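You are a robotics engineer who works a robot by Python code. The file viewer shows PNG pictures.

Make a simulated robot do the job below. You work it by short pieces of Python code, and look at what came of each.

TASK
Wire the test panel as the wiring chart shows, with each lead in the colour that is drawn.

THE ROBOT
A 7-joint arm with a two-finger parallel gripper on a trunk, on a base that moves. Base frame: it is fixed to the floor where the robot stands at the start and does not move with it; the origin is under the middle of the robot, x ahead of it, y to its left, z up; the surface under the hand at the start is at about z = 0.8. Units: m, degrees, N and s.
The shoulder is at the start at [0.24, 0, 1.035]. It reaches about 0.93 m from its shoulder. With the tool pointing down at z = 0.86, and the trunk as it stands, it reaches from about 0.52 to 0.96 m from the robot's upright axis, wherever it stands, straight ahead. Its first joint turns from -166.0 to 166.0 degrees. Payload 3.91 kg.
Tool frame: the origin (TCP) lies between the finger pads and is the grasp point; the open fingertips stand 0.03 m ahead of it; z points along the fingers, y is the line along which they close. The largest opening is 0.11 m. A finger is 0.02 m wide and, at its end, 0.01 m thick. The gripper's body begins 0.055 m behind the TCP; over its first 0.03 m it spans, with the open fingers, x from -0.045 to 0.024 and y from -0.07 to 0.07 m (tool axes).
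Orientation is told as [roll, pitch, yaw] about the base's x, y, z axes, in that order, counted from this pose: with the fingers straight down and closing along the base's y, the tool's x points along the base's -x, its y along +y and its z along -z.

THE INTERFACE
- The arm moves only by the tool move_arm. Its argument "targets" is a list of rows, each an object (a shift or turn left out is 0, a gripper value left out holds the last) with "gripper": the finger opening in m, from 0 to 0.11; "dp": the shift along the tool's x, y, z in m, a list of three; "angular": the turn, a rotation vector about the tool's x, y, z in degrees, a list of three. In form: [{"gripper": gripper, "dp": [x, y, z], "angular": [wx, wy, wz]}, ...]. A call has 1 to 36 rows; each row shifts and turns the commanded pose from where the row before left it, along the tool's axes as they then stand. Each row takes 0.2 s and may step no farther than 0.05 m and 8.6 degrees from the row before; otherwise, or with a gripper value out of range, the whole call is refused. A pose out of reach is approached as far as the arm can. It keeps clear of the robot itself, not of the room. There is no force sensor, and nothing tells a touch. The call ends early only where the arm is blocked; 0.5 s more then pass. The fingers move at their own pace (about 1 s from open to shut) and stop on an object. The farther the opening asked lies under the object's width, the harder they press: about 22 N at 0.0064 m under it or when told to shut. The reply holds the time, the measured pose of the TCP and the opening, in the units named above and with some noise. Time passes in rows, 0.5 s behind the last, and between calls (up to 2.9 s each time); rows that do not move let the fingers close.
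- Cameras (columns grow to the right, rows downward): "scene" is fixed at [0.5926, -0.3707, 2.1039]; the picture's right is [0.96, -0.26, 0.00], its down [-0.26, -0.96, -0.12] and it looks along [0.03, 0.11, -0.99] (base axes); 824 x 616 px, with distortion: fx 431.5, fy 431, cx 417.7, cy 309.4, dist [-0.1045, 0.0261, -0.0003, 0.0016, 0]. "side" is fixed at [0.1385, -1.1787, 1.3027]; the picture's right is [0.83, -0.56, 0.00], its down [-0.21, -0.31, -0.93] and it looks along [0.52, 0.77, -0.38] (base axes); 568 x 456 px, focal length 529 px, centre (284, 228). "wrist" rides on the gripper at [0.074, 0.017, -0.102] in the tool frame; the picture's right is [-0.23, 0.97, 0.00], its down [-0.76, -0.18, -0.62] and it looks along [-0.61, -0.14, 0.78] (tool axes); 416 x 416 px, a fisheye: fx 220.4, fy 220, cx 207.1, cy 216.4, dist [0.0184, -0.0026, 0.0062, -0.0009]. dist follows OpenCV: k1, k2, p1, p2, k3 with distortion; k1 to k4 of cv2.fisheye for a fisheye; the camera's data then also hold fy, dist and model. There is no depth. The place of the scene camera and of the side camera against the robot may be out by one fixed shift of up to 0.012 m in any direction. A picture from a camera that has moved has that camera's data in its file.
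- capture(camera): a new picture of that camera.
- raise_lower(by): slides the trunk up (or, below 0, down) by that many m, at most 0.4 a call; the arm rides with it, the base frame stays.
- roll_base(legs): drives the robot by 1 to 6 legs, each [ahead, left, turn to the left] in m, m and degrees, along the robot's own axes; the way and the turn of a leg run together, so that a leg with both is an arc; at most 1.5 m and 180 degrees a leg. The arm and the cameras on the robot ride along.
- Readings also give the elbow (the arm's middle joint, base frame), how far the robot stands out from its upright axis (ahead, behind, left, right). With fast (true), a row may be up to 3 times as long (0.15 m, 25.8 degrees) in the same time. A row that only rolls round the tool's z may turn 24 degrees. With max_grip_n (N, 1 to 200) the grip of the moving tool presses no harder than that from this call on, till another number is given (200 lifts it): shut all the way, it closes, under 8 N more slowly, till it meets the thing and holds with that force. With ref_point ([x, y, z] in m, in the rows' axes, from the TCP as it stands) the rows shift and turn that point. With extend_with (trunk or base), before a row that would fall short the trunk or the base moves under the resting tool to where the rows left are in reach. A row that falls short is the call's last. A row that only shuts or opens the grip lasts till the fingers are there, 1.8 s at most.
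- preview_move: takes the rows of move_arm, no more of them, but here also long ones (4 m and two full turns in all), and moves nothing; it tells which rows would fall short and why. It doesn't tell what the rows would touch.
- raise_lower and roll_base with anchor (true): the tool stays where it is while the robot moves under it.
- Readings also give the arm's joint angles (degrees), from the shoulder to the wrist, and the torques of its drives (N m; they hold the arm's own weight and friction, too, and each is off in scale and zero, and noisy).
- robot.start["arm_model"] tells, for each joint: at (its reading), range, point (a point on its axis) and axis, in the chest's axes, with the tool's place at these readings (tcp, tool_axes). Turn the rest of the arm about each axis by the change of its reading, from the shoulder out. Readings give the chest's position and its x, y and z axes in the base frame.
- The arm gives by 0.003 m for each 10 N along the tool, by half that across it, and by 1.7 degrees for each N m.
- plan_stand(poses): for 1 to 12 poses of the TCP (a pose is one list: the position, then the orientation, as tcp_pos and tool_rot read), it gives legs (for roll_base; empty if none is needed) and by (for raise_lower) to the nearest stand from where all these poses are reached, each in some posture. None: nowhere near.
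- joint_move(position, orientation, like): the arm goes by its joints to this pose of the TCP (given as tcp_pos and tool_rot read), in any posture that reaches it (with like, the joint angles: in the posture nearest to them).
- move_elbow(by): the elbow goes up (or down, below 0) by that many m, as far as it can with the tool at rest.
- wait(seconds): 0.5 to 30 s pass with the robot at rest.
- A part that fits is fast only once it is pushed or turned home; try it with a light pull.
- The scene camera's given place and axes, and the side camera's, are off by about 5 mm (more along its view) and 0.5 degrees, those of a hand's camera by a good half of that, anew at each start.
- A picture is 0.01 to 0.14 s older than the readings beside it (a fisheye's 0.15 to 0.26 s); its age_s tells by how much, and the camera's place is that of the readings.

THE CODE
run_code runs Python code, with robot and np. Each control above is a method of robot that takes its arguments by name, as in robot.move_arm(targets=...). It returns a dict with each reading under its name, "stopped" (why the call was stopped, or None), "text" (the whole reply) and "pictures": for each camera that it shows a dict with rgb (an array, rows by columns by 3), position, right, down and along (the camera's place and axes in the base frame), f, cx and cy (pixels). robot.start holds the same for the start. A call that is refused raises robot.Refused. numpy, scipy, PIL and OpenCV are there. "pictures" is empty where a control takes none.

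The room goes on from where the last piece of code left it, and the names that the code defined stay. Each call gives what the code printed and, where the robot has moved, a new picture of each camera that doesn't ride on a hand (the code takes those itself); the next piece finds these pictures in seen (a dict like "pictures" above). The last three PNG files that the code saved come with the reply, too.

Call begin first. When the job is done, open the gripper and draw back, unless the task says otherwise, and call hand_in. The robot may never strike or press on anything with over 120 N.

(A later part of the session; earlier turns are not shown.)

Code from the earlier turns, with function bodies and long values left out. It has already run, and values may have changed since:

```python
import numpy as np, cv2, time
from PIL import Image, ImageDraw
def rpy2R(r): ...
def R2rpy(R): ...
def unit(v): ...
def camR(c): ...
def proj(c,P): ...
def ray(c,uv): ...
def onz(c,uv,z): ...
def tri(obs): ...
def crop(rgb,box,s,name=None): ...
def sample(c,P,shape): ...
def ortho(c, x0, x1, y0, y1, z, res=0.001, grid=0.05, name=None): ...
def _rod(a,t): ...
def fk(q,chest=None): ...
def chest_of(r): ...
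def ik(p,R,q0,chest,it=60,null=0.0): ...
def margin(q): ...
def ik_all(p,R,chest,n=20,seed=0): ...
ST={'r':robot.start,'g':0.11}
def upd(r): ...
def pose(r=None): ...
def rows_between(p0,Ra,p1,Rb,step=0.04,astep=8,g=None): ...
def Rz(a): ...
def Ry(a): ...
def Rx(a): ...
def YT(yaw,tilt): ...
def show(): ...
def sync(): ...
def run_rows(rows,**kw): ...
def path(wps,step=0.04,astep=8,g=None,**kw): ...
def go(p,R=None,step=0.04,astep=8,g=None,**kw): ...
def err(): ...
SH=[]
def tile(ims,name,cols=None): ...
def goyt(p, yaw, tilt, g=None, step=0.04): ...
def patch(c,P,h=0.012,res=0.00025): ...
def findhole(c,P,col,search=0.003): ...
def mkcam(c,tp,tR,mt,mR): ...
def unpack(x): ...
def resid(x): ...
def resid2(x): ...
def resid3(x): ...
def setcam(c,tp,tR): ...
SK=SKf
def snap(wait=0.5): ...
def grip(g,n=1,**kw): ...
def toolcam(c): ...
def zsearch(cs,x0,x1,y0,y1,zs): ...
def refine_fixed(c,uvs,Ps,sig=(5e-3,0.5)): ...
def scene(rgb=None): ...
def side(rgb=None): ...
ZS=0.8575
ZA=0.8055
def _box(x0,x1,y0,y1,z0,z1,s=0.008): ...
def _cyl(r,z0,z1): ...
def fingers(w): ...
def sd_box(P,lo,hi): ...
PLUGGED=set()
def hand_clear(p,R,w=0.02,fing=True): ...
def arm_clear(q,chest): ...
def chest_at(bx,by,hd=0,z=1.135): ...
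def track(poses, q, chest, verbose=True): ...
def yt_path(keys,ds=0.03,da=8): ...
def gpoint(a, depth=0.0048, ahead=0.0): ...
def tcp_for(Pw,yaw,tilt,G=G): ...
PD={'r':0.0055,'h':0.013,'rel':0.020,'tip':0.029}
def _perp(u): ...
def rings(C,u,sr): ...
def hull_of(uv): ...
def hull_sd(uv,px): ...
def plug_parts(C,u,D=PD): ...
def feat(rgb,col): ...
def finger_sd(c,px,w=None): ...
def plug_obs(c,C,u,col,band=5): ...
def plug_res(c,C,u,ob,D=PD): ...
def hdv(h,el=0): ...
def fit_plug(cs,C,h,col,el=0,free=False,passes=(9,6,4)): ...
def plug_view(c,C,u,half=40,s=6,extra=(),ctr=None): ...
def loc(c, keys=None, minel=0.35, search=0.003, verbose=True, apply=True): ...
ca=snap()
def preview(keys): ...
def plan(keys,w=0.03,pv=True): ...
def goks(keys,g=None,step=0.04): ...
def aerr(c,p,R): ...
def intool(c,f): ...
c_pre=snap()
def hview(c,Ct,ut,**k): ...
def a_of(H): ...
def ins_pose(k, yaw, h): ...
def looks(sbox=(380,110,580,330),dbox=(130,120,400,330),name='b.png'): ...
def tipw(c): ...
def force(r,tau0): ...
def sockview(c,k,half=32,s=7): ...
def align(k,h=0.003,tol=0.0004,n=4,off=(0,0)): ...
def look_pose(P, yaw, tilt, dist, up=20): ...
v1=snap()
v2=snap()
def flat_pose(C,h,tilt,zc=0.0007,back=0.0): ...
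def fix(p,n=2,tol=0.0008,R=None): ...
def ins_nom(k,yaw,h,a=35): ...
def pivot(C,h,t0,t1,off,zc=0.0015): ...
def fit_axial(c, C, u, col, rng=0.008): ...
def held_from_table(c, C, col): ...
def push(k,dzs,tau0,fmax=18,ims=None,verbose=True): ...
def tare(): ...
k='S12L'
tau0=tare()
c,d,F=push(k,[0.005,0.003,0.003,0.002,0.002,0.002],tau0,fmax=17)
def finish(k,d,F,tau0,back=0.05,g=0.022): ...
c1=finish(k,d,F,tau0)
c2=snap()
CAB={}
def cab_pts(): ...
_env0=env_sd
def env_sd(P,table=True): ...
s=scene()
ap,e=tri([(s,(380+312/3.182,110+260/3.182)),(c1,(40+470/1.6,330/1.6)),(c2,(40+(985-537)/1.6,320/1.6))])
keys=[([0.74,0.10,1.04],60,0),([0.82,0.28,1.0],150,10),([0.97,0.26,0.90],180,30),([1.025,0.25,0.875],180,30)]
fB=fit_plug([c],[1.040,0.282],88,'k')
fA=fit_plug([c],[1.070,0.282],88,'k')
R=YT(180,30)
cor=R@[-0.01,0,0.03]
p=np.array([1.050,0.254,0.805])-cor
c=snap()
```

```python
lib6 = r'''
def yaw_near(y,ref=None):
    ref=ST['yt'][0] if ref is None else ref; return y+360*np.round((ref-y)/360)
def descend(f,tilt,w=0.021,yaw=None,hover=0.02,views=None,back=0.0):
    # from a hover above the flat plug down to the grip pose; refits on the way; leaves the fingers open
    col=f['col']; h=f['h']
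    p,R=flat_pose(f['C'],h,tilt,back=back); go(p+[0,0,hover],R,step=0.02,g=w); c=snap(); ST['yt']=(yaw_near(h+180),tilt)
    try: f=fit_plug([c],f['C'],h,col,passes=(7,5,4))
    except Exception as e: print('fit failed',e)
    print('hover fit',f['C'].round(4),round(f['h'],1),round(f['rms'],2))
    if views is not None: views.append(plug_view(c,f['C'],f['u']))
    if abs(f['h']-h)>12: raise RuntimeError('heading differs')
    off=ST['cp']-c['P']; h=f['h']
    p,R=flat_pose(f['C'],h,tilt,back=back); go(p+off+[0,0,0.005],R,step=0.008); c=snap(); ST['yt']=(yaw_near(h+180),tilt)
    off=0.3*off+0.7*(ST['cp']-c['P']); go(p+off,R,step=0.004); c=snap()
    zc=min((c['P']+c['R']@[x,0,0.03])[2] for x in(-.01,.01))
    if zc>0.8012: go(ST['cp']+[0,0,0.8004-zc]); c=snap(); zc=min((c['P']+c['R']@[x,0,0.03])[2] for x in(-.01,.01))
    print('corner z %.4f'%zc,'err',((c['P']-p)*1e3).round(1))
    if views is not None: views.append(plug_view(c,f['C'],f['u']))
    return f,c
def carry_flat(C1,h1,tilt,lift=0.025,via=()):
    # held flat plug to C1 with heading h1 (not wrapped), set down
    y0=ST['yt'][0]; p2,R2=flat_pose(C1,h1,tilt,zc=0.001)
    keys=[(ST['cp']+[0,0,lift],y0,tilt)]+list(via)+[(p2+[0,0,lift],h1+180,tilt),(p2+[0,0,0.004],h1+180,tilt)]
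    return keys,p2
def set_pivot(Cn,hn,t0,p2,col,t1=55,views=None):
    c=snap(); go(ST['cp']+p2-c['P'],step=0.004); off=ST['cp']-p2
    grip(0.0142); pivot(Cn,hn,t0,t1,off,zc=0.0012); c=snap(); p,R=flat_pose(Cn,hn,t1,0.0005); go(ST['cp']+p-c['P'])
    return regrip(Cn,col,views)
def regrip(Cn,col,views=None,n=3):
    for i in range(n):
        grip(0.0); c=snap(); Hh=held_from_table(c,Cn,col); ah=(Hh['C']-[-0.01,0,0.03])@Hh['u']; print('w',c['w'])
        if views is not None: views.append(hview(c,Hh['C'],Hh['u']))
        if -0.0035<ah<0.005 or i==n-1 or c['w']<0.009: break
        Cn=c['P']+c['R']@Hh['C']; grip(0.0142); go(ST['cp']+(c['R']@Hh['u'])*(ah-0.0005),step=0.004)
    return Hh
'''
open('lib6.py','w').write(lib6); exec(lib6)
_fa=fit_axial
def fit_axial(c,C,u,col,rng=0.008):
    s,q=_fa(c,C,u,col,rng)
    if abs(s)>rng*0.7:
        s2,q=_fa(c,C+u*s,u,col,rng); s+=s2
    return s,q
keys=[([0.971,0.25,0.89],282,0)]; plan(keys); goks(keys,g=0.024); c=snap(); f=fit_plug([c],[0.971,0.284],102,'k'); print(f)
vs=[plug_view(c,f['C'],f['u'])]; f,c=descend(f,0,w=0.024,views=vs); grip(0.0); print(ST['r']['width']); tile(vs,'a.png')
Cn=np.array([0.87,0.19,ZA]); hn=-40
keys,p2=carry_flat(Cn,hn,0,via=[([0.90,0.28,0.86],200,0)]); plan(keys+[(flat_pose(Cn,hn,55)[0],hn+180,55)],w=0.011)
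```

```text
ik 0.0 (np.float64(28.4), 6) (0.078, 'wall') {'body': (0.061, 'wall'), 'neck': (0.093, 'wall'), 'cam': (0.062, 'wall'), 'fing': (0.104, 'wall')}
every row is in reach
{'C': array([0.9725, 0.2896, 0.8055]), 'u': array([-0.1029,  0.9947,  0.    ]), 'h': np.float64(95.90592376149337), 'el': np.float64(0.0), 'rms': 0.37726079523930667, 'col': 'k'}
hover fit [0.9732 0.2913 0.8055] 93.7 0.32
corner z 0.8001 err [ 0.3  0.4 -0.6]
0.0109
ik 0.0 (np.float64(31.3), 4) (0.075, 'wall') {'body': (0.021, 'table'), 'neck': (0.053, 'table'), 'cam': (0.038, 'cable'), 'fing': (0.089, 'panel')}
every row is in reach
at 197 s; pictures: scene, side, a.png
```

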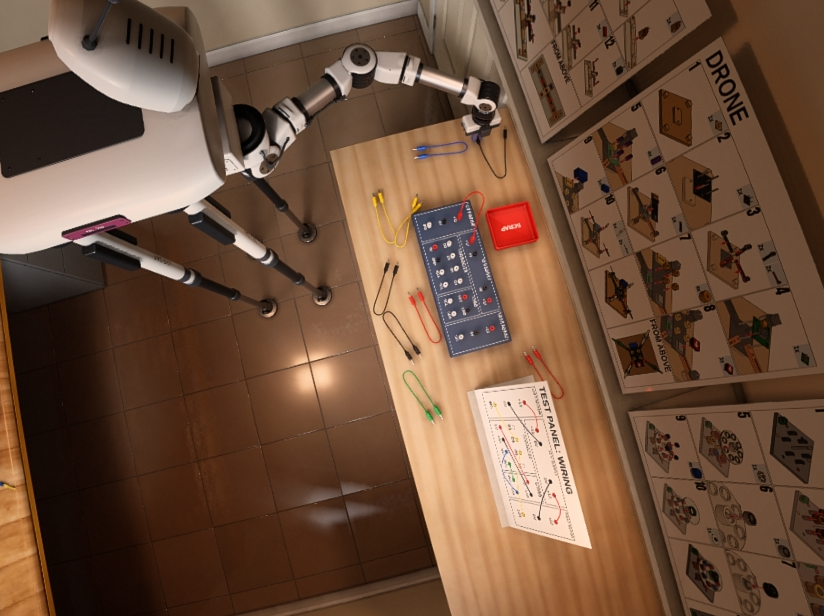

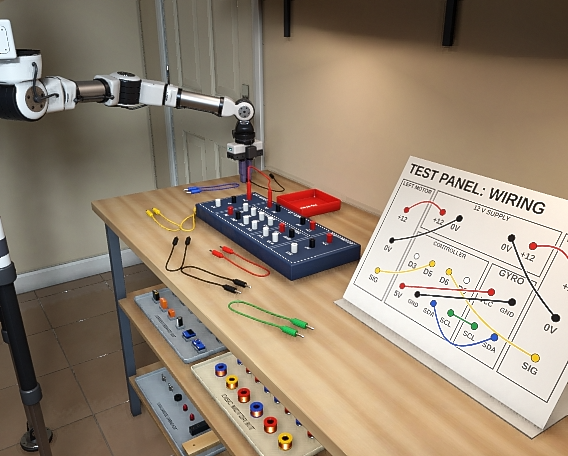

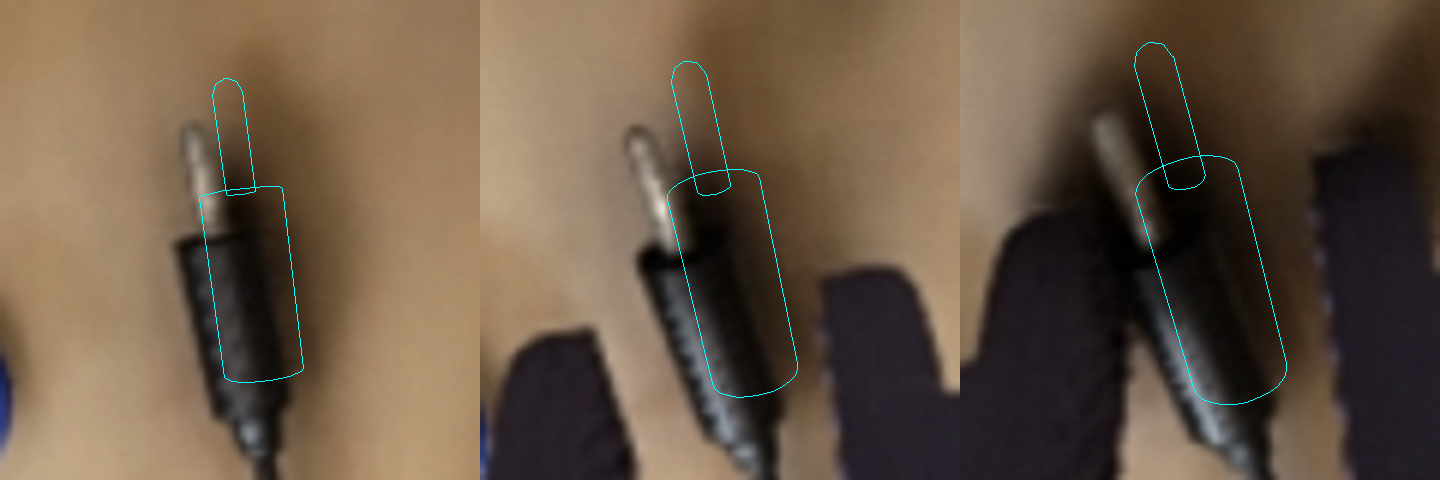

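```python
_feat0=feat
def feat(rgb,col):
    if col!='k': return _feat0(rgb,col)
    f=rgb.astype(np.float32); return -(f[...,0]-f[...,2])/(f.sum(-1)+40)
cs=SH[-4:-1]+[SH[-1]]; ims=[]
for c_ in SH[-4:]:
    try:
        ff=fit_plug([c_],[0.971,0.284],102,'k'); print(ff); ims.append(plug_view(c_,ff['C'],ff['u']))
    except Exception as e: print(e)
tile(ims,'a.png')
```

```text
{'C': array([0.9688, 0.2845, 0.8055]), 'u': array([-0.1919,  0.9814,  0.    ]), 'h': np.float64(101.06167637402957), 'el': np.float64(0.0), 'rms': 0.2675683182928171, 'col': 'k'}
{'C': array([0.9682, 0.285 , 0.8055]), 'u': array([-0.1963,  0.9805,  0.    ]), 'h': np.float64(101.3204514991973), 'el': np.float64(0.0), 'rms': 0.3442984875907702, 'col': 'k'}
{'C': array([0.9639, 0.2879, 0.8055]), 'u': array([-0.3199,  0.9475,  0.    ]), 'h': np.float64(108.65410299976814), 'el': np.float64(0.0), 'rms': 0.3014048238210155, 'col': 'k'}
{'C': array([0.9625, 0.2901, 0.8055]), 'u': array([-0.4089,  0.9126,  0.    ]), 'h': np.float64(114.13341145636038), 'el': np.float64(0.0), 'rms': 0.3122043673245255, 'col': 'k'}
at 197 s; pictures: a.png
```

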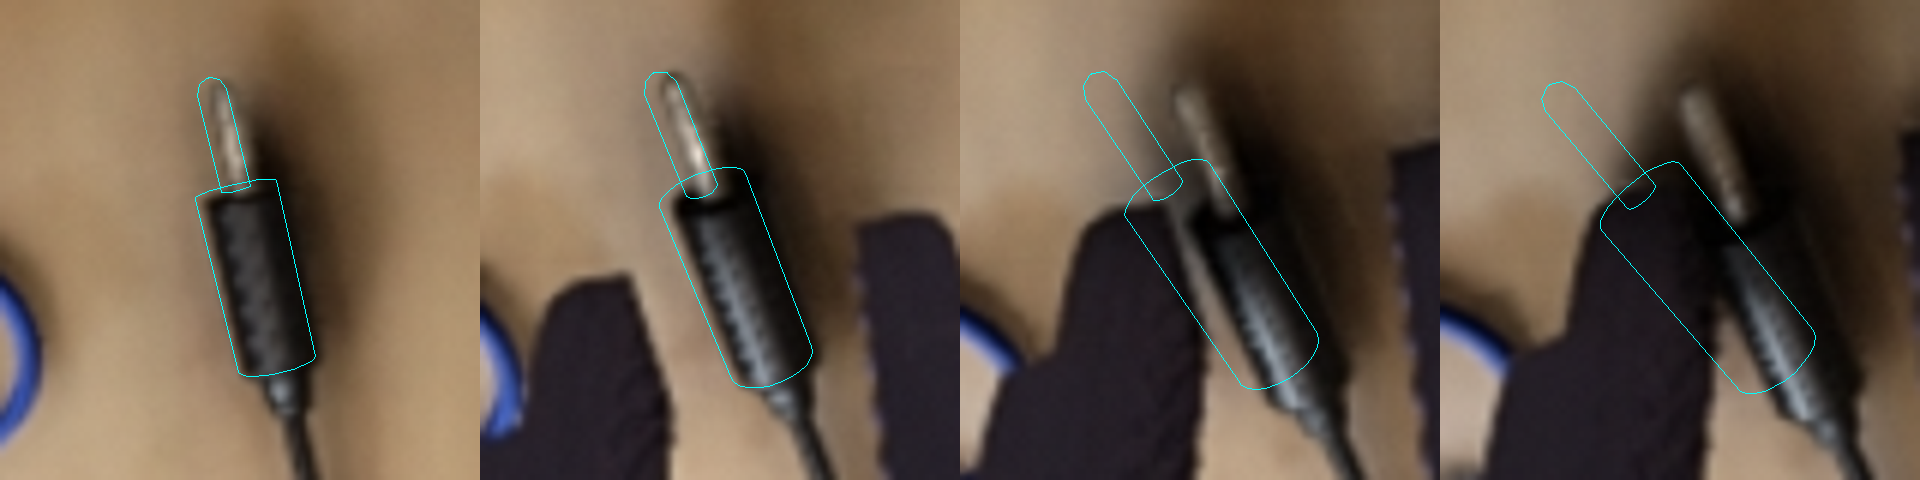

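```python
lib7 = r'''
from scipy.ndimage import map_coordinates
from scipy.optimize import minimize
def Lmap(c,col):
    key='L'+col
    if key not in c:
        f=c['rgb'].astype(np.float32); I=np.log(f.mean(-1)+12)
        c[key]=(I,(-I if col=='k' else 3.0*feat(c['rgb'],col)))
    return c[key]
def fmask(c):
    if 'fm' not in c:
        X,Y=np.meshgrid(np.arange(60,360),np.arange(120,300)); m=np.ones((416,416),np.float32)
        m[120:300,60:360]=(finger_sd(c,np.stack([X.ravel(),Y.ravel()],1).astype(float))>0.8).reshape(X.shape); c['fm']=m
    return c['fm']
def edge_score(c,C,u,col,wpin=1.0):
    I,F=Lmap(c,col); M=fmask(c); v=unit(C-c['position']); l=unit(np.cross(u,v)); t=np.cross(l,u); t=-t*np.sign(t@v)
    ss=np.linspace(-0.012,0.012,13)[:,None]; e=0.0008; r=PD['r']
    an=np.linspace(-1.0,1.0,7)[:,None]; sg=1 if u@v>0 else -1
    fr=(sg*t*np.cos(an)+l*np.sin(an))*r; sf=PD['h']; ev=e/max(0.5,np.sqrt(1-(u@v)**2))
    an2=np.array([-1.3,-1.1,-0.9,0.9,1.1,1.3])[:,None]; bk=(-sg*t*np.cos(an2)+l*np.sin(an2))*r
    s0=sf+0.002+(0.0055*(u@v)/np.sqrt(1-(u@v)**2) if sg>0 else 0); sp=np.linspace(min(s0,0.024),0.0275,8)[:,None]
    Pin=np.vstack([C+u*ss+l*(r-e),C+u*ss-l*(r-e),C+u*(sf-ev)+fr,C-u*(sf-ev)+bk]); Pout=np.vstack([C+u*ss+l*(r+e),C+u*ss-l*(r+e),C+u*(sf+ev)+fr,C-u*(sf+ev)+bk])
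    Pp=np.vstack([C+u*sp,C+u*sp+l*0.0024,C+u*sp-l*0.0024,[C+u*0.0275,C+u*0.0305]])
    uv=proj(c,np.vstack([Pin,Pout,Pp])); n=len(Pin); co=[uv[:,1],uv[:,0]]
    f=map_coordinates(F,co,order=1,mode='nearest'); i=map_coordinates(I,co,order=1,mode='nearest')[2*n:]; m=map_coordinates(M,co,order=1,mode='nearest')
    w=np.r_[np.ones(26),np.full(7,2.0),np.ones(6)]
    s1=(w*np.tanh((f[:n]-f[n:2*n])/0.7)*m[:n]).sum()
    s2=(np.tanh((i[:8]-np.maximum(i[8:16],i[16:24]))/0.4)*m[2*n:2*n+8]).sum()
    return (s1+wpin*1.5*s2)/50
def fit_edge(cs,C,h,col,rng=0.006,hr=12,z=None):
    z=z or (C[2] if len(C)>2 else ZA); u0=hdv(h); l0=hdv(h+90); C0=np.array([C[0],C[1],z])
    def S(x): return -np.mean([edge_score(c,C0+u0*x[0]*1e-3+l0*x[1]*1e-3,hdv(h+x[2]*2),col) for c in cs])
    g=[(a,b,d) for a in np.arange(-rng*1e3,rng*1e3+.1,2.0) for b in np.arange(-rng*1e3,rng*1e3+.1,1.2) for d in np.arange(-hr/2,hr/2+.1,3.0)]
    v=np.array([S(x) for x in g]); best=None
    for i in np.argsort(v)[:4]:
        x0=np.array(g[i]); s=minimize(S,x0,method='Nelder-Mead',options={'initial_simplex':np.vstack([x0,x0+np.eye(3)]),'xatol':0.05,'fatol':1e-3})
        if best is None or s.fun<best.fun: best=s
    x=best.x; return {'C':C0+u0*x[0]*1e-3+l0*x[1]*1e-3,'h':float(h+x[2]*2),'u':hdv(h+x[2]*2),'rms':float(best.fun),'col':col}
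'''
open('lib7.py','w').write(lib7); exec(lib7)
ims=[]; t0=time.time()
for c_ in SH[-4:]:
    ff=fit_edge([c_],[0.971,0.284],102,'k'); print(ff); ims.append(plug_view(c_,ff['C'],ff['u']))
print(time.time()-t0)
print(fit_edge([ca],[0.932,0.196],-105,'r'),fit_edge([c_pre],[0.932,0.196],-105,'r'),fit_edge([v1],[0.932,0.126],50,'r'),fit_edge([v2],[0.932,0.126],50,'r'))
tile(ims,'a.png')
```

```text
{'C': array([0.9699, 0.2833, 0.8055]), 'h': 100.27866105928979, 'u': array([-0.1784,  0.984 ,  0.    ]), 'rms': -0.7751072156429291, 'col': 'k'}
{'C': array([0.9694, 0.2836, 0.8055]), 'h': 100.36971019030044, 'u': array([-0.18  ,  0.9837,  0.    ]), 'rms': -0.781092129945755, 'col': 'k'}
{'C': array([0.9687, 0.2836, 0.8055]), 'h': 100.02375096266526, 'u': array([-0.1741,  0.9847,  0.    ]), 'rms': -0.7898714810609817, 'col': 'k'}
{'C': array([0.9697, 0.2849, 0.8055]), 'h': 100.06271214305126, 'u': array([-0.1747,  0.9846,  0.    ]), 'rms': -0.6441162932626573, 'col': 'k'}
1.9316577911376953
{'C': array([0.9297, 0.1946, 0.8055]), 'h': -108.06011619471951, 'u': array([-0.31  , -0.9507,  0.    ]), 'rms': -0.9399983882904053, 'col': 'r'} {'C': array([0.93  , 0.1937, 0.8055]), 'h': -108.13315106434237, 'u': array([-0.3112, -0.9503,  0.    ]), 'rms': -0.9645110750198365, 'col': 'r'} {'C': array([0.9356, 0.1289, 0.8055]), 'h': 54.64239609631569, 'u': array([0.5787, 0.8156, 0.    ]), 'rms': -0.679378422498703, 'col': 'r'} {'C': array([0.9341, 0.1274, 0.8055]), 'h': 55.70455203915999, 'u': array([0.5635, 0.8261, 0.    ]), 'rms': -0.7755875298094757, 'col': 'r'}
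at 197 s; pictures: a.png
```

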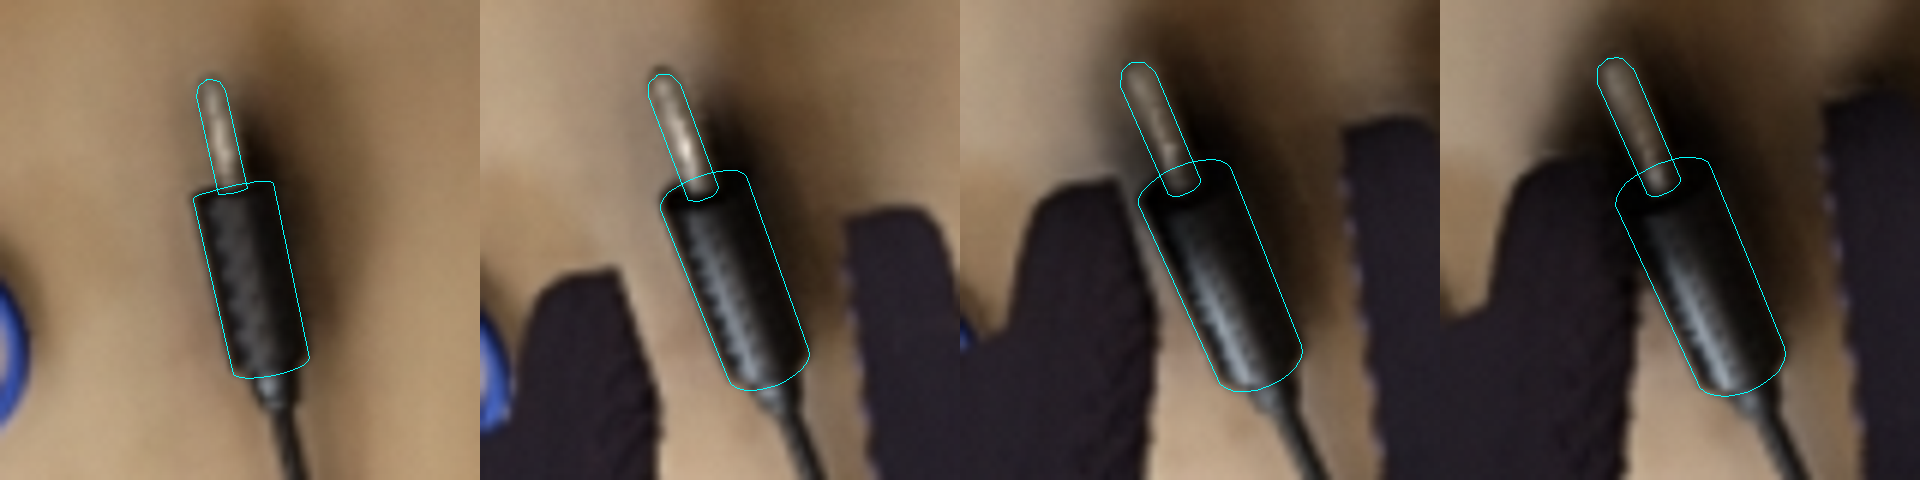

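```python
feat=_feat0
def fit_plug(cs,C,h,col,passes=None,**k): return fit_edge(cs,C,h,col,**k)
def fit_axial(c,C,u,col,rng=0.012):
    ss=np.arange(-rng,rng,0.0002); v=np.array([edge_score(c,C+u*s,u,col) for s in ss]); v=np.convolve(v,np.ones(3)/3,'same'); i=int(v.argmax()); return ss[i],v[i]
goks(keys,step=0.02); vs=[]
Cn=Cn-hdv(hn)*0.007
H=set_pivot(Cn,hn,0,p2,'k',views=vs); c=SH[-1]
tile(vs+[crop(c['rgb'],(40,0,376,336),480/336)],'a.png'); looks()
```

```text
axial -1.2 q 0.41 Ct [-0.0065  0.      0.0259] depth 5.3 ahead -1.3
w 0.011
at 211 s; pictures: scene, side, a.png, b.png
```

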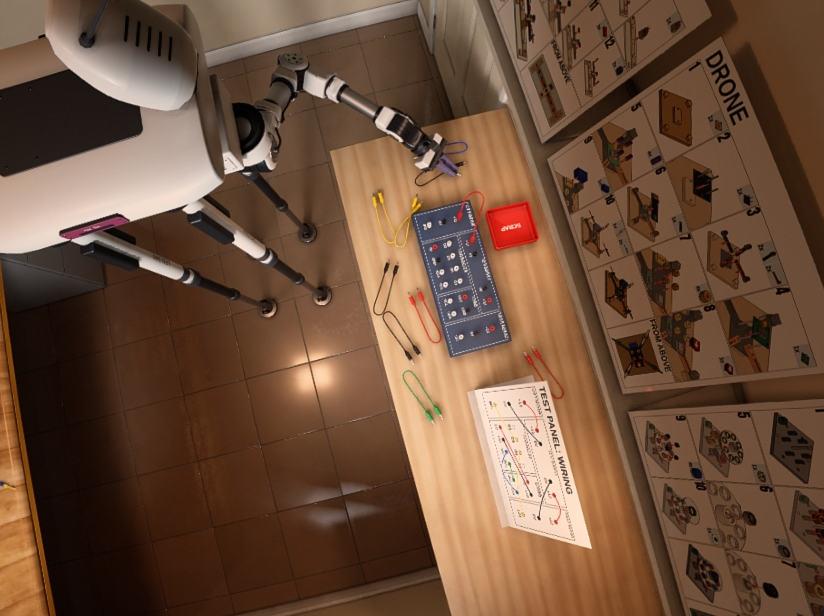

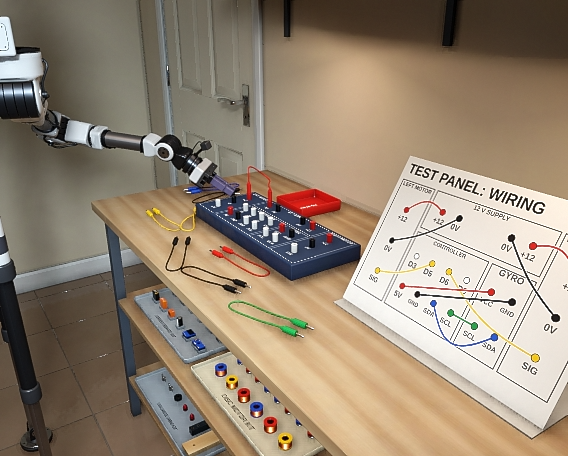

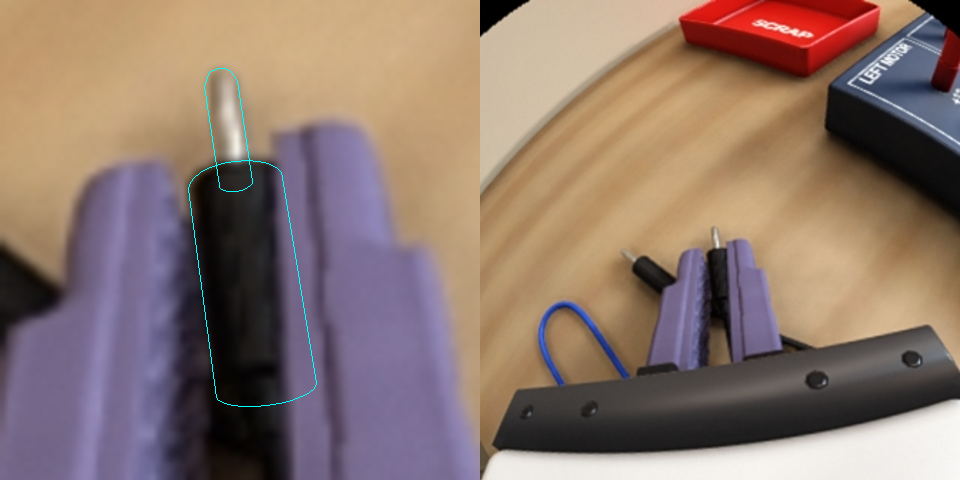

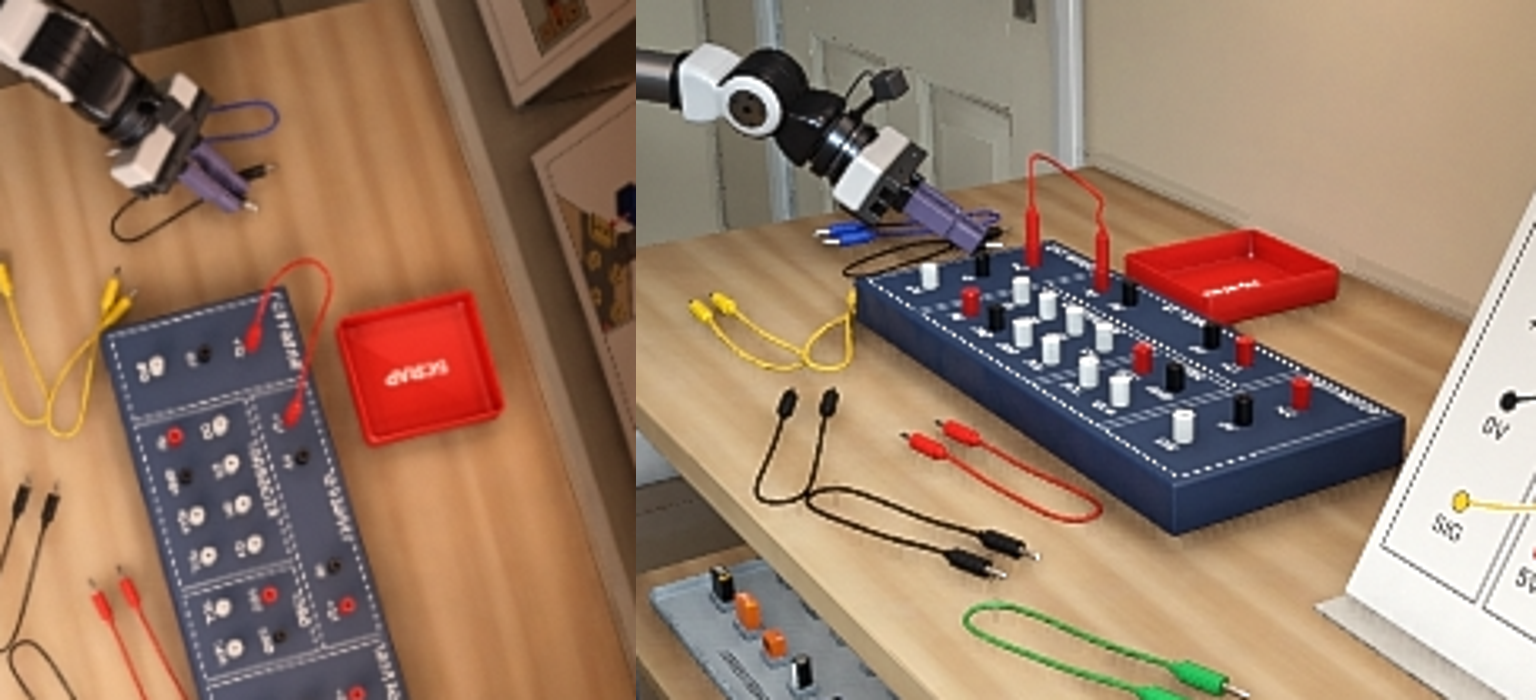

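```python
a=a_of(H); k='L0'; yaw=40; p1,R1=ins_pose(k,yaw,0.02)
keys=[(ST['cp']+[0,0,0.05],140,50),([0.80,0.14,0.93],100,10),([0.77,0.06,0.935],60,-25),(p1,yaw,-a)]
plan(keys,w=0.011); goks(keys,step=0.02); c=snap(); loc(c); show()
tile([sockview(c,k,half=40,s=6),crop(c['rgb'],(40,0,376,336),480/336)],'a.png'); looks()
```

```text
ik 0.0 (np.float64(19.4), 2) (0.116, 'table') {'body': (0.041, 'cable'), 'neck': (0.083, 'table'), 'cam': (0.093, 'cable'), 'fing': (0.032, 'posts')}
every row is in reach
loc 5 [-0.24 -0.25 -0.55  0.02  0.01  0.05] rms px 0.19
t 219.0 p [0.7682 0.0128 0.9233] rot [0.0, -34.7, 40.0] w 0.011 q [-8.2, 110.8, 112.6, 110.8, 100.5, 88.8, 38.6] elb [0.6757, 0.2592, 1.249] chest [0.2316, 0.2472, 1.1347]
at 220 s; pictures: scene, side, a.png, b.png
```

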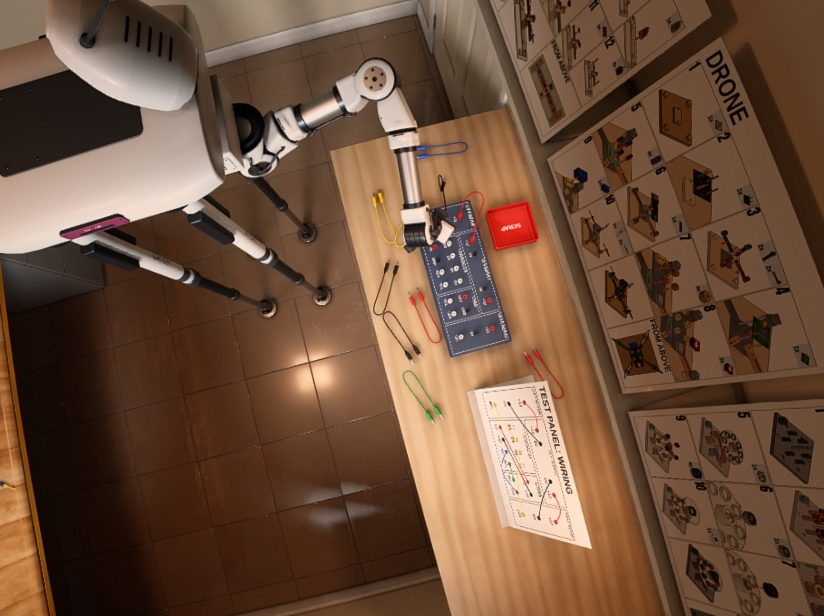

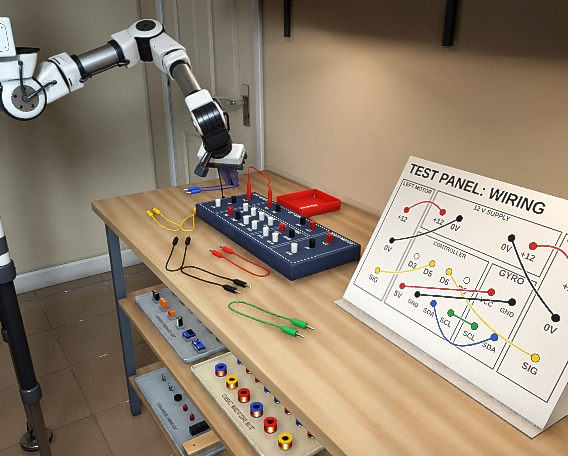

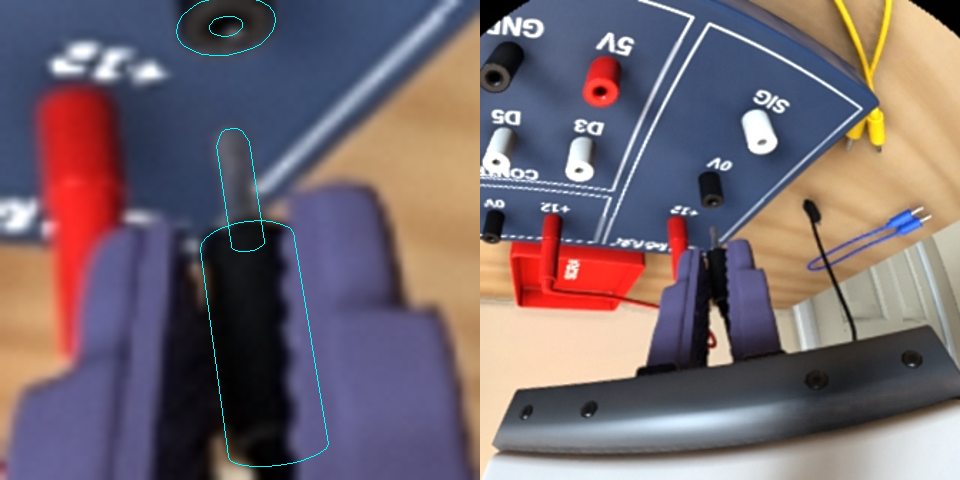

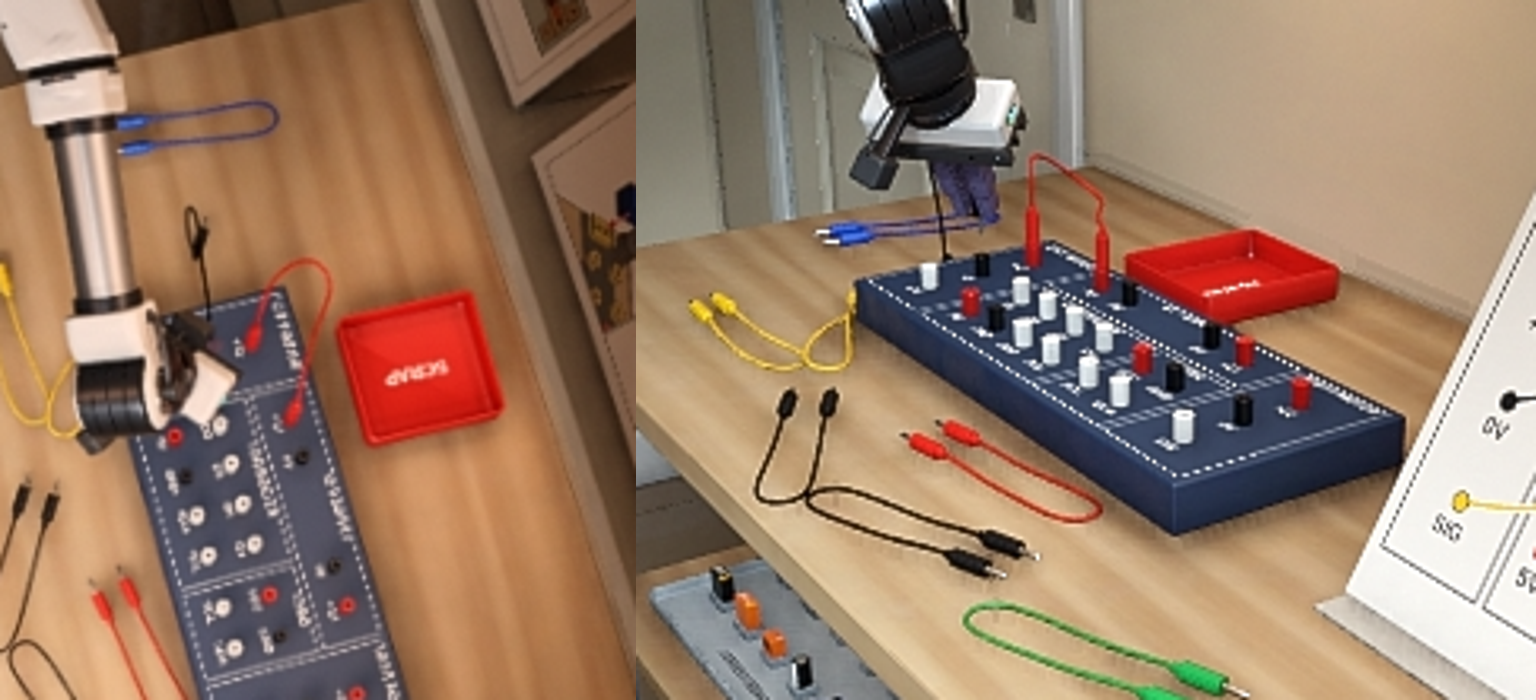

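```python
lib8 = r'''
def insert(k,bias=0.0009,ims=None,release=True,back=0.05,g=0.022):
    global H
    yaw=ST['yt'][0]; off=hdv(yaw)[:2]*bias; S=np.array([SK[k][0],SK[k][1],ZS])
    c=snap(); loc(c,verbose=False); e=S+np.r_[off,0.005]-tipw(c); go(ST['cp']+e,step=0.008)
    c=align(k,tol=0.0006,n=3,off=off); tau0=tare()
    if ims is not None: ims.append(sockview(c,k,half=38,s=5))
    c,d,F=push(k,[0.005,0.004],tau0,fmax=5.5)
    if d[2]>-3.5 or F[2]>5.5:
        if ims is not None: ims.append(sockview(c,k,half=38,s=5))
        go(ST['cp']+[0,0,0.012],step=0.004); print('MISS'); return False
    go(ST['cp']+np.r_[np.clip(F[:2]/6000,-0.001,0.001),0])
    ah=(H['C']-[-0.01,0,0.03])@H['u']
    if ah<-0.004:
        c,d,F=push(k,[0.004],tau0); grip(0.016); go(ST['cp']+[0,0,-ah],step=0.004); tau0=tare(); grip(0.0); H['C']=H['C']-H['u']*ah
        c,d,F=push(k,[0.003],tau0)
    else: c,d,F=push(k,[0.007],tau0)
    ok=False
    for i in range(9):
        dp=d[2]; c,d,F=push(k,[0.003 if d[2]>-13.5 else 0.002],tau0)
        if F[2]>16 and abs(d[2]-dp)<0.5 and d[2]<-14.3: ok=True; break
        if F[2]>23: break
    if ims is not None: ims.append(sockview(c,k,half=38,s=5))
    if not ok: print('NOT SEATED?'); go(ST['cp']+[0,0,F[2]/2150]); return False
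    if release:
        c=finish(k,d,F,tau0,back,g)
        if ims is not None: ims.append(crop(c['rgb'],(40,0,376,336),380/336))
    return True
'''
open('lib8.py','w').write(lib8); exec(lib8)
ims=[]; ok=insert(k,ims=ims)
if ok: goyt(ST['cp']+[-0.06,0.0,0.05],40,-20); c=snap(); ims.append(crop(c['rgb'],(40,0,376,336),380/336)); looks()
tile(ims,'a.png')
```

```text
tip err [ 0.17  0.15 -3.47] axis [-0.002 -0.002 -1.   ]
tip err [ 0.18 -0.05  0.36] axis [-0.002 -0.002 -1.   ]
  tip [ 0.4  0.6 -1.6] F [-0.6 -0.3  0.3]
  tip [-0.3  0.1 -4.9] F [-0.7 -1.7  2.7]
  tip [-0.2  0.1 -9.5] F [-3.   0.9  5.5]
  tip [ -0.1   0.  -11.2] F [-1.1  1.6  9.5]
  tip [  0.2   0.1 -14.5] F [-2.7  1.7  8.6]
  tip [ -0.1   0.2 -15.8] F [-2.6  2.1 10.1]
  tip [ -0.2   0.2 -15.7] F [-2.9  2.  13.2]
  tip [  0.2   0.2 -15.9] F [-2.9  0.6 17.3]
  tip [  0.2   0.2 -15.9] F [-2.9 -1.5 -5.5]
pull test: moved 0.0 mm at -5.5 N OK
at 240 s; pictures: scene, side, b.png, a.png
```

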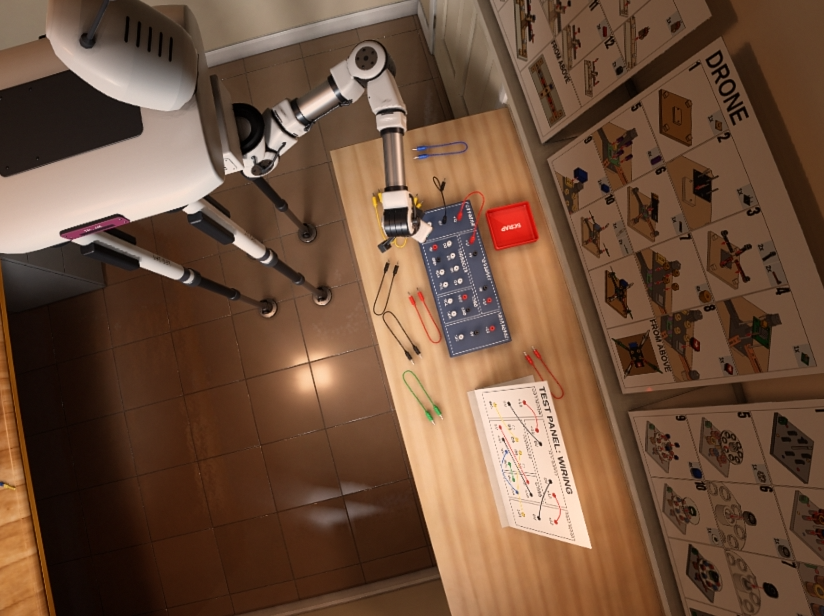

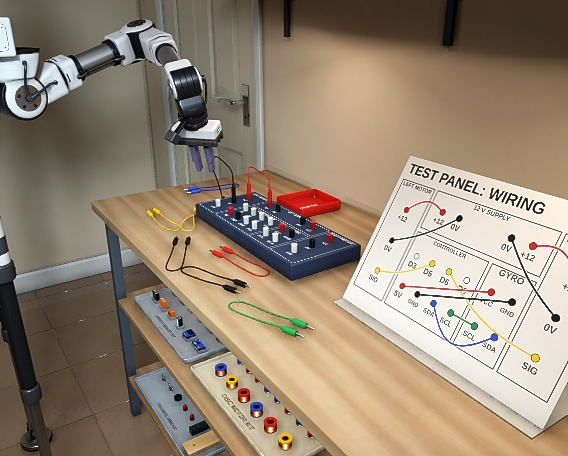

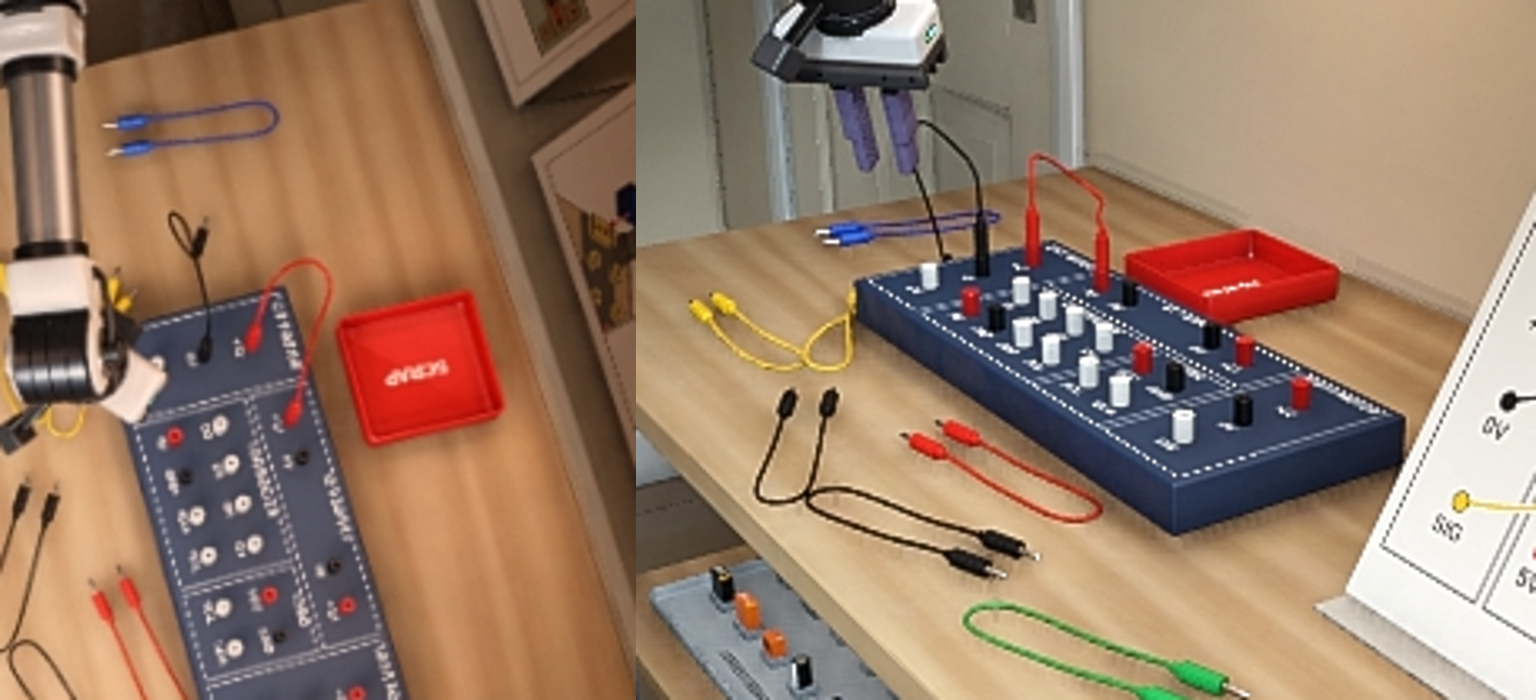

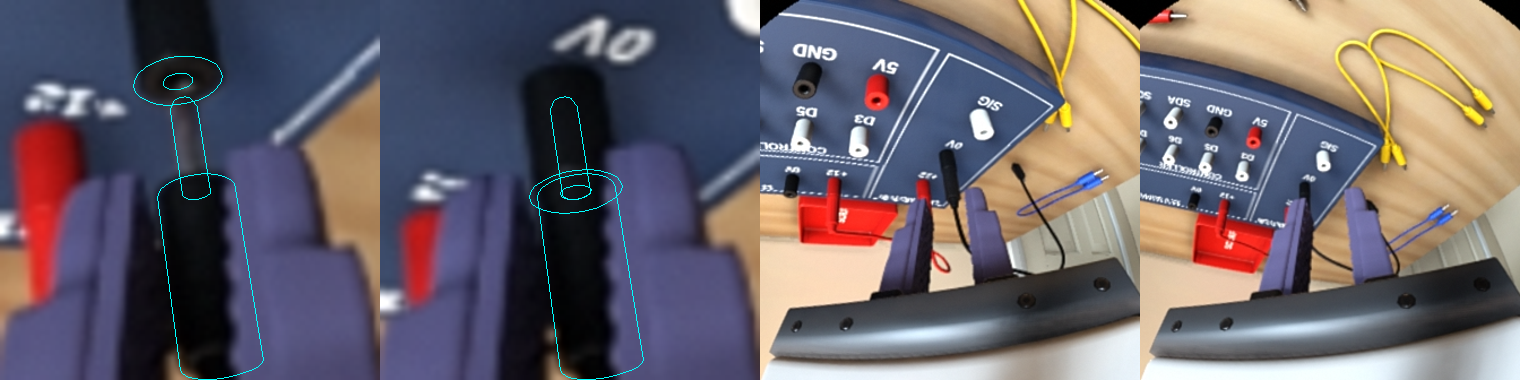

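```python
LK={}
def looks(sbox=(380,110,580,330),dbox=(130,120,400,330),name='b.png',hgt=600):
    s=scene();d=side(); ks=hgt/(sbox[3]-sbox[1]); kd=hgt/(dbox[3]-dbox[1]); a=crop(s['rgb'],sbox,ks); b=crop(d['rgb'],dbox,kd)
    o=Image.new('RGB',(a.width+b.width,hgt)); o.paste(a,(0,0)); o.paste(b,(a.width,0)); o.save(name); LK.update(s=s,d=d,sbox=sbox,dbox=dbox,ks=ks,kd=kd,w=a.width)
LK.update(s=scene(),d=side(),sbox=(380,110),dbox=(130,120),ks=700/220,kd=700/210,w=636)
def spx(p): return np.array(p)/LK['ks']+LK['sbox'][:2]-0.5
def dpx(p): return (np.array(p)-[LK['w'],0])/LK['kd']+LK['dbox'][:2]-0.5
def lk3(ps,pd):
    P,e=tri([(LK['s'],spx(ps)),(LK['d'],dpx(pd))]); return P
def lkflat(pc,pt):
    A=onz(LK['s'],[spx(pc),spx(pt)],ZA); return A[0],float(np.degrees(np.arctan2(*(A[1]-A[0])[1::-1])))
src=open('lib8.py').read().replace('bias=0.0009','bias=0.0005'); open('lib8.py','w').write(src); exec(src)
def finish(k,d,F,tau0,back=0.05,g=0.022):
    up=F[2]/2150+0.0014
    c,d2,F2=push(k,[-up],tau0,verbose=False); ok=abs(d2[2]-d[2])<0.9
    print('pull test: moved %.1f mm at %.1f N'%(d2[2]-d[2],F2[2]),'OK' if ok else 'CHECK')
    go(ST['cp']+[0,0,-0.0025],step=0.003); grip(g); PLUGGED.add(k)
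    go(ST['cp']-ST['cR'][:,2]*back,step=0.015); return snap()
C,h=lkflat((200,242),(208,216)); ap=lk3((176,213),(918,122)); print(C,h,ap)
CAB['k1']=[[0.785,0.027,0.89],[0.785,0.05,0.94],ap,(ap+C)/2+[0,0.01,0],C-hdv(h)*0.02]
keys=[([0.68,0.10,1.05],40,0),([0.74,0.31,1.0],130,0),([0.86,0.30,0.93],h+180,0),(np.r_[C[:2]+0.06*hdv(h)[:2],0.865],h+180,-15)]
plan(keys); goks(keys,g=0.024); v2=snap(); show()
f=fit_plug([v2],C,h,'k',rng=0.008,hr=24); print(f)
tile([plug_view(v2,f['C'],f['u']),crop(v2['rgb'],(40,0,376,336),480/336)],'a.png')
```

```text
[0.8198 0.158  0.8055] 58.125798352423395 [0.7841 0.1351 0.9439]
ik 0.0 (np.float64(18.0), 2) (0.132, 'cable') {'body': (0.057, 'cable'), 'neck': (0.091, 'cable'), 'cam': (0.127, 'table'), 'fing': (0.056, 'cable')}
every row is in reach
t 248.6 p [0.8492 0.208  0.8625] rot [-0.3, -15.0, -121.8] w 0.0235 q [-44.7, 96.0, 106.9, 91.8, 68.8, 70.3, -98.9] elb [0.6099, 0.476, 1.1649] chest [0.2307, 0.2459, 1.1367]
{'C': array([0.8186, 0.1565, 0.8055]), 'h': 59.7618219865547, 'u': array([0.5036, 0.8639, 0.    ]), 'rms': -0.7923993111363332, 'col': 'k'}
at 249 s; pictures: scene, side, a.png
```

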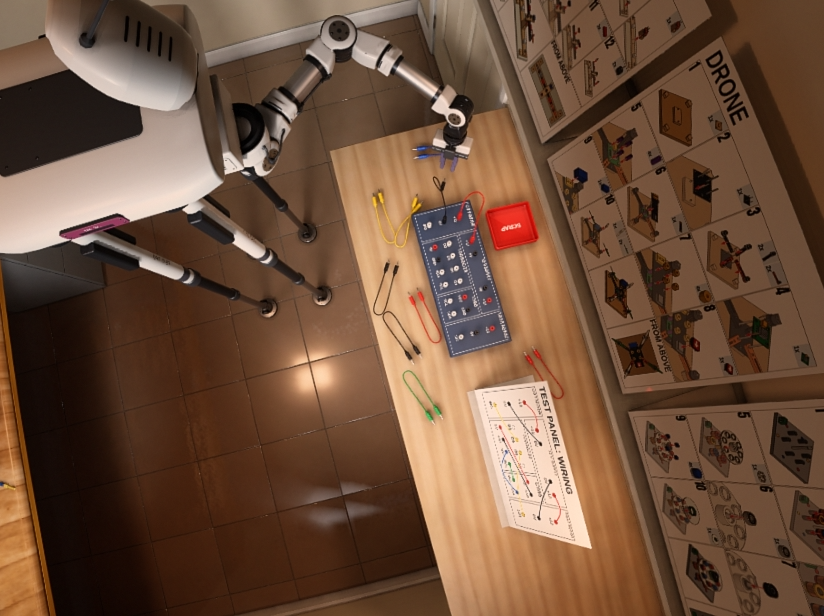

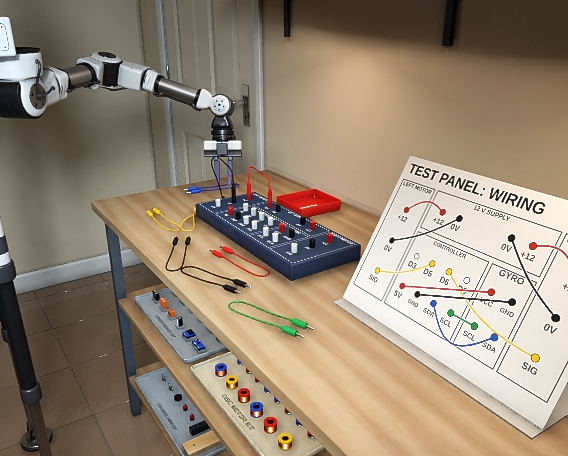

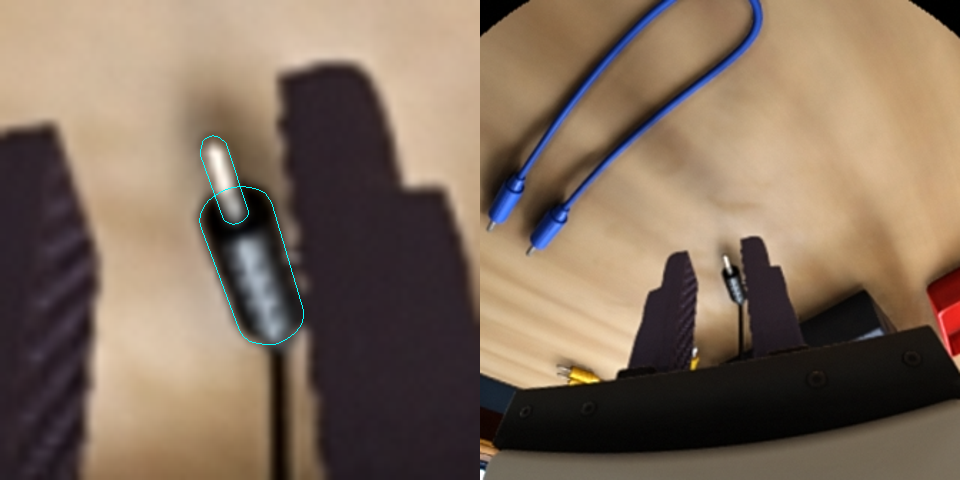

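```python
vs=[]; f,c=descend(f,-15,w=0.024,views=vs); grip(0.0); print(ST['r']['width']); del CAB['k1']
Cn=np.array([0.86,0.17,ZA]); hn=-40
keys,p2=carry_flat(Cn,hn,-15); e,m,cl,hc=plan(keys+[(flat_pose(Cn,hn,55)[0],hn+180,55)],w=0.011)
assert e<0.001 and ST['r']['width']>0.009
goks(keys,step=0.02); H=set_pivot(Cn,hn,-15,p2,'k',views=vs); c=SH[-1]
tile([v.resize((380,380)) for v in vs+[crop(c['rgb'],(40,0,376,336),480/336)]],'a.png'); looks()
```

```text
hover fit [0.8192 0.1561 0.8055] 60.1 -1.01
corner z 0.8002 err [ 1.1  0.1 -0.5]
0.0105
ik 0.0 (np.float64(24.4), 6) (0.073, 'table') {'body': (0.016, 'cable'), 'neck': (0.037, 'cable'), 'cam': (0.014, 'cable'), 'fing': (0.061, 'panel')}
every row is in reach
axial 2.0 q 0.39 Ct [-0.0033  0.      0.0288] depth 6.1 ahead 2.9
w 0.0109
at 265 s; pictures: scene, side, a.png, b.png
```

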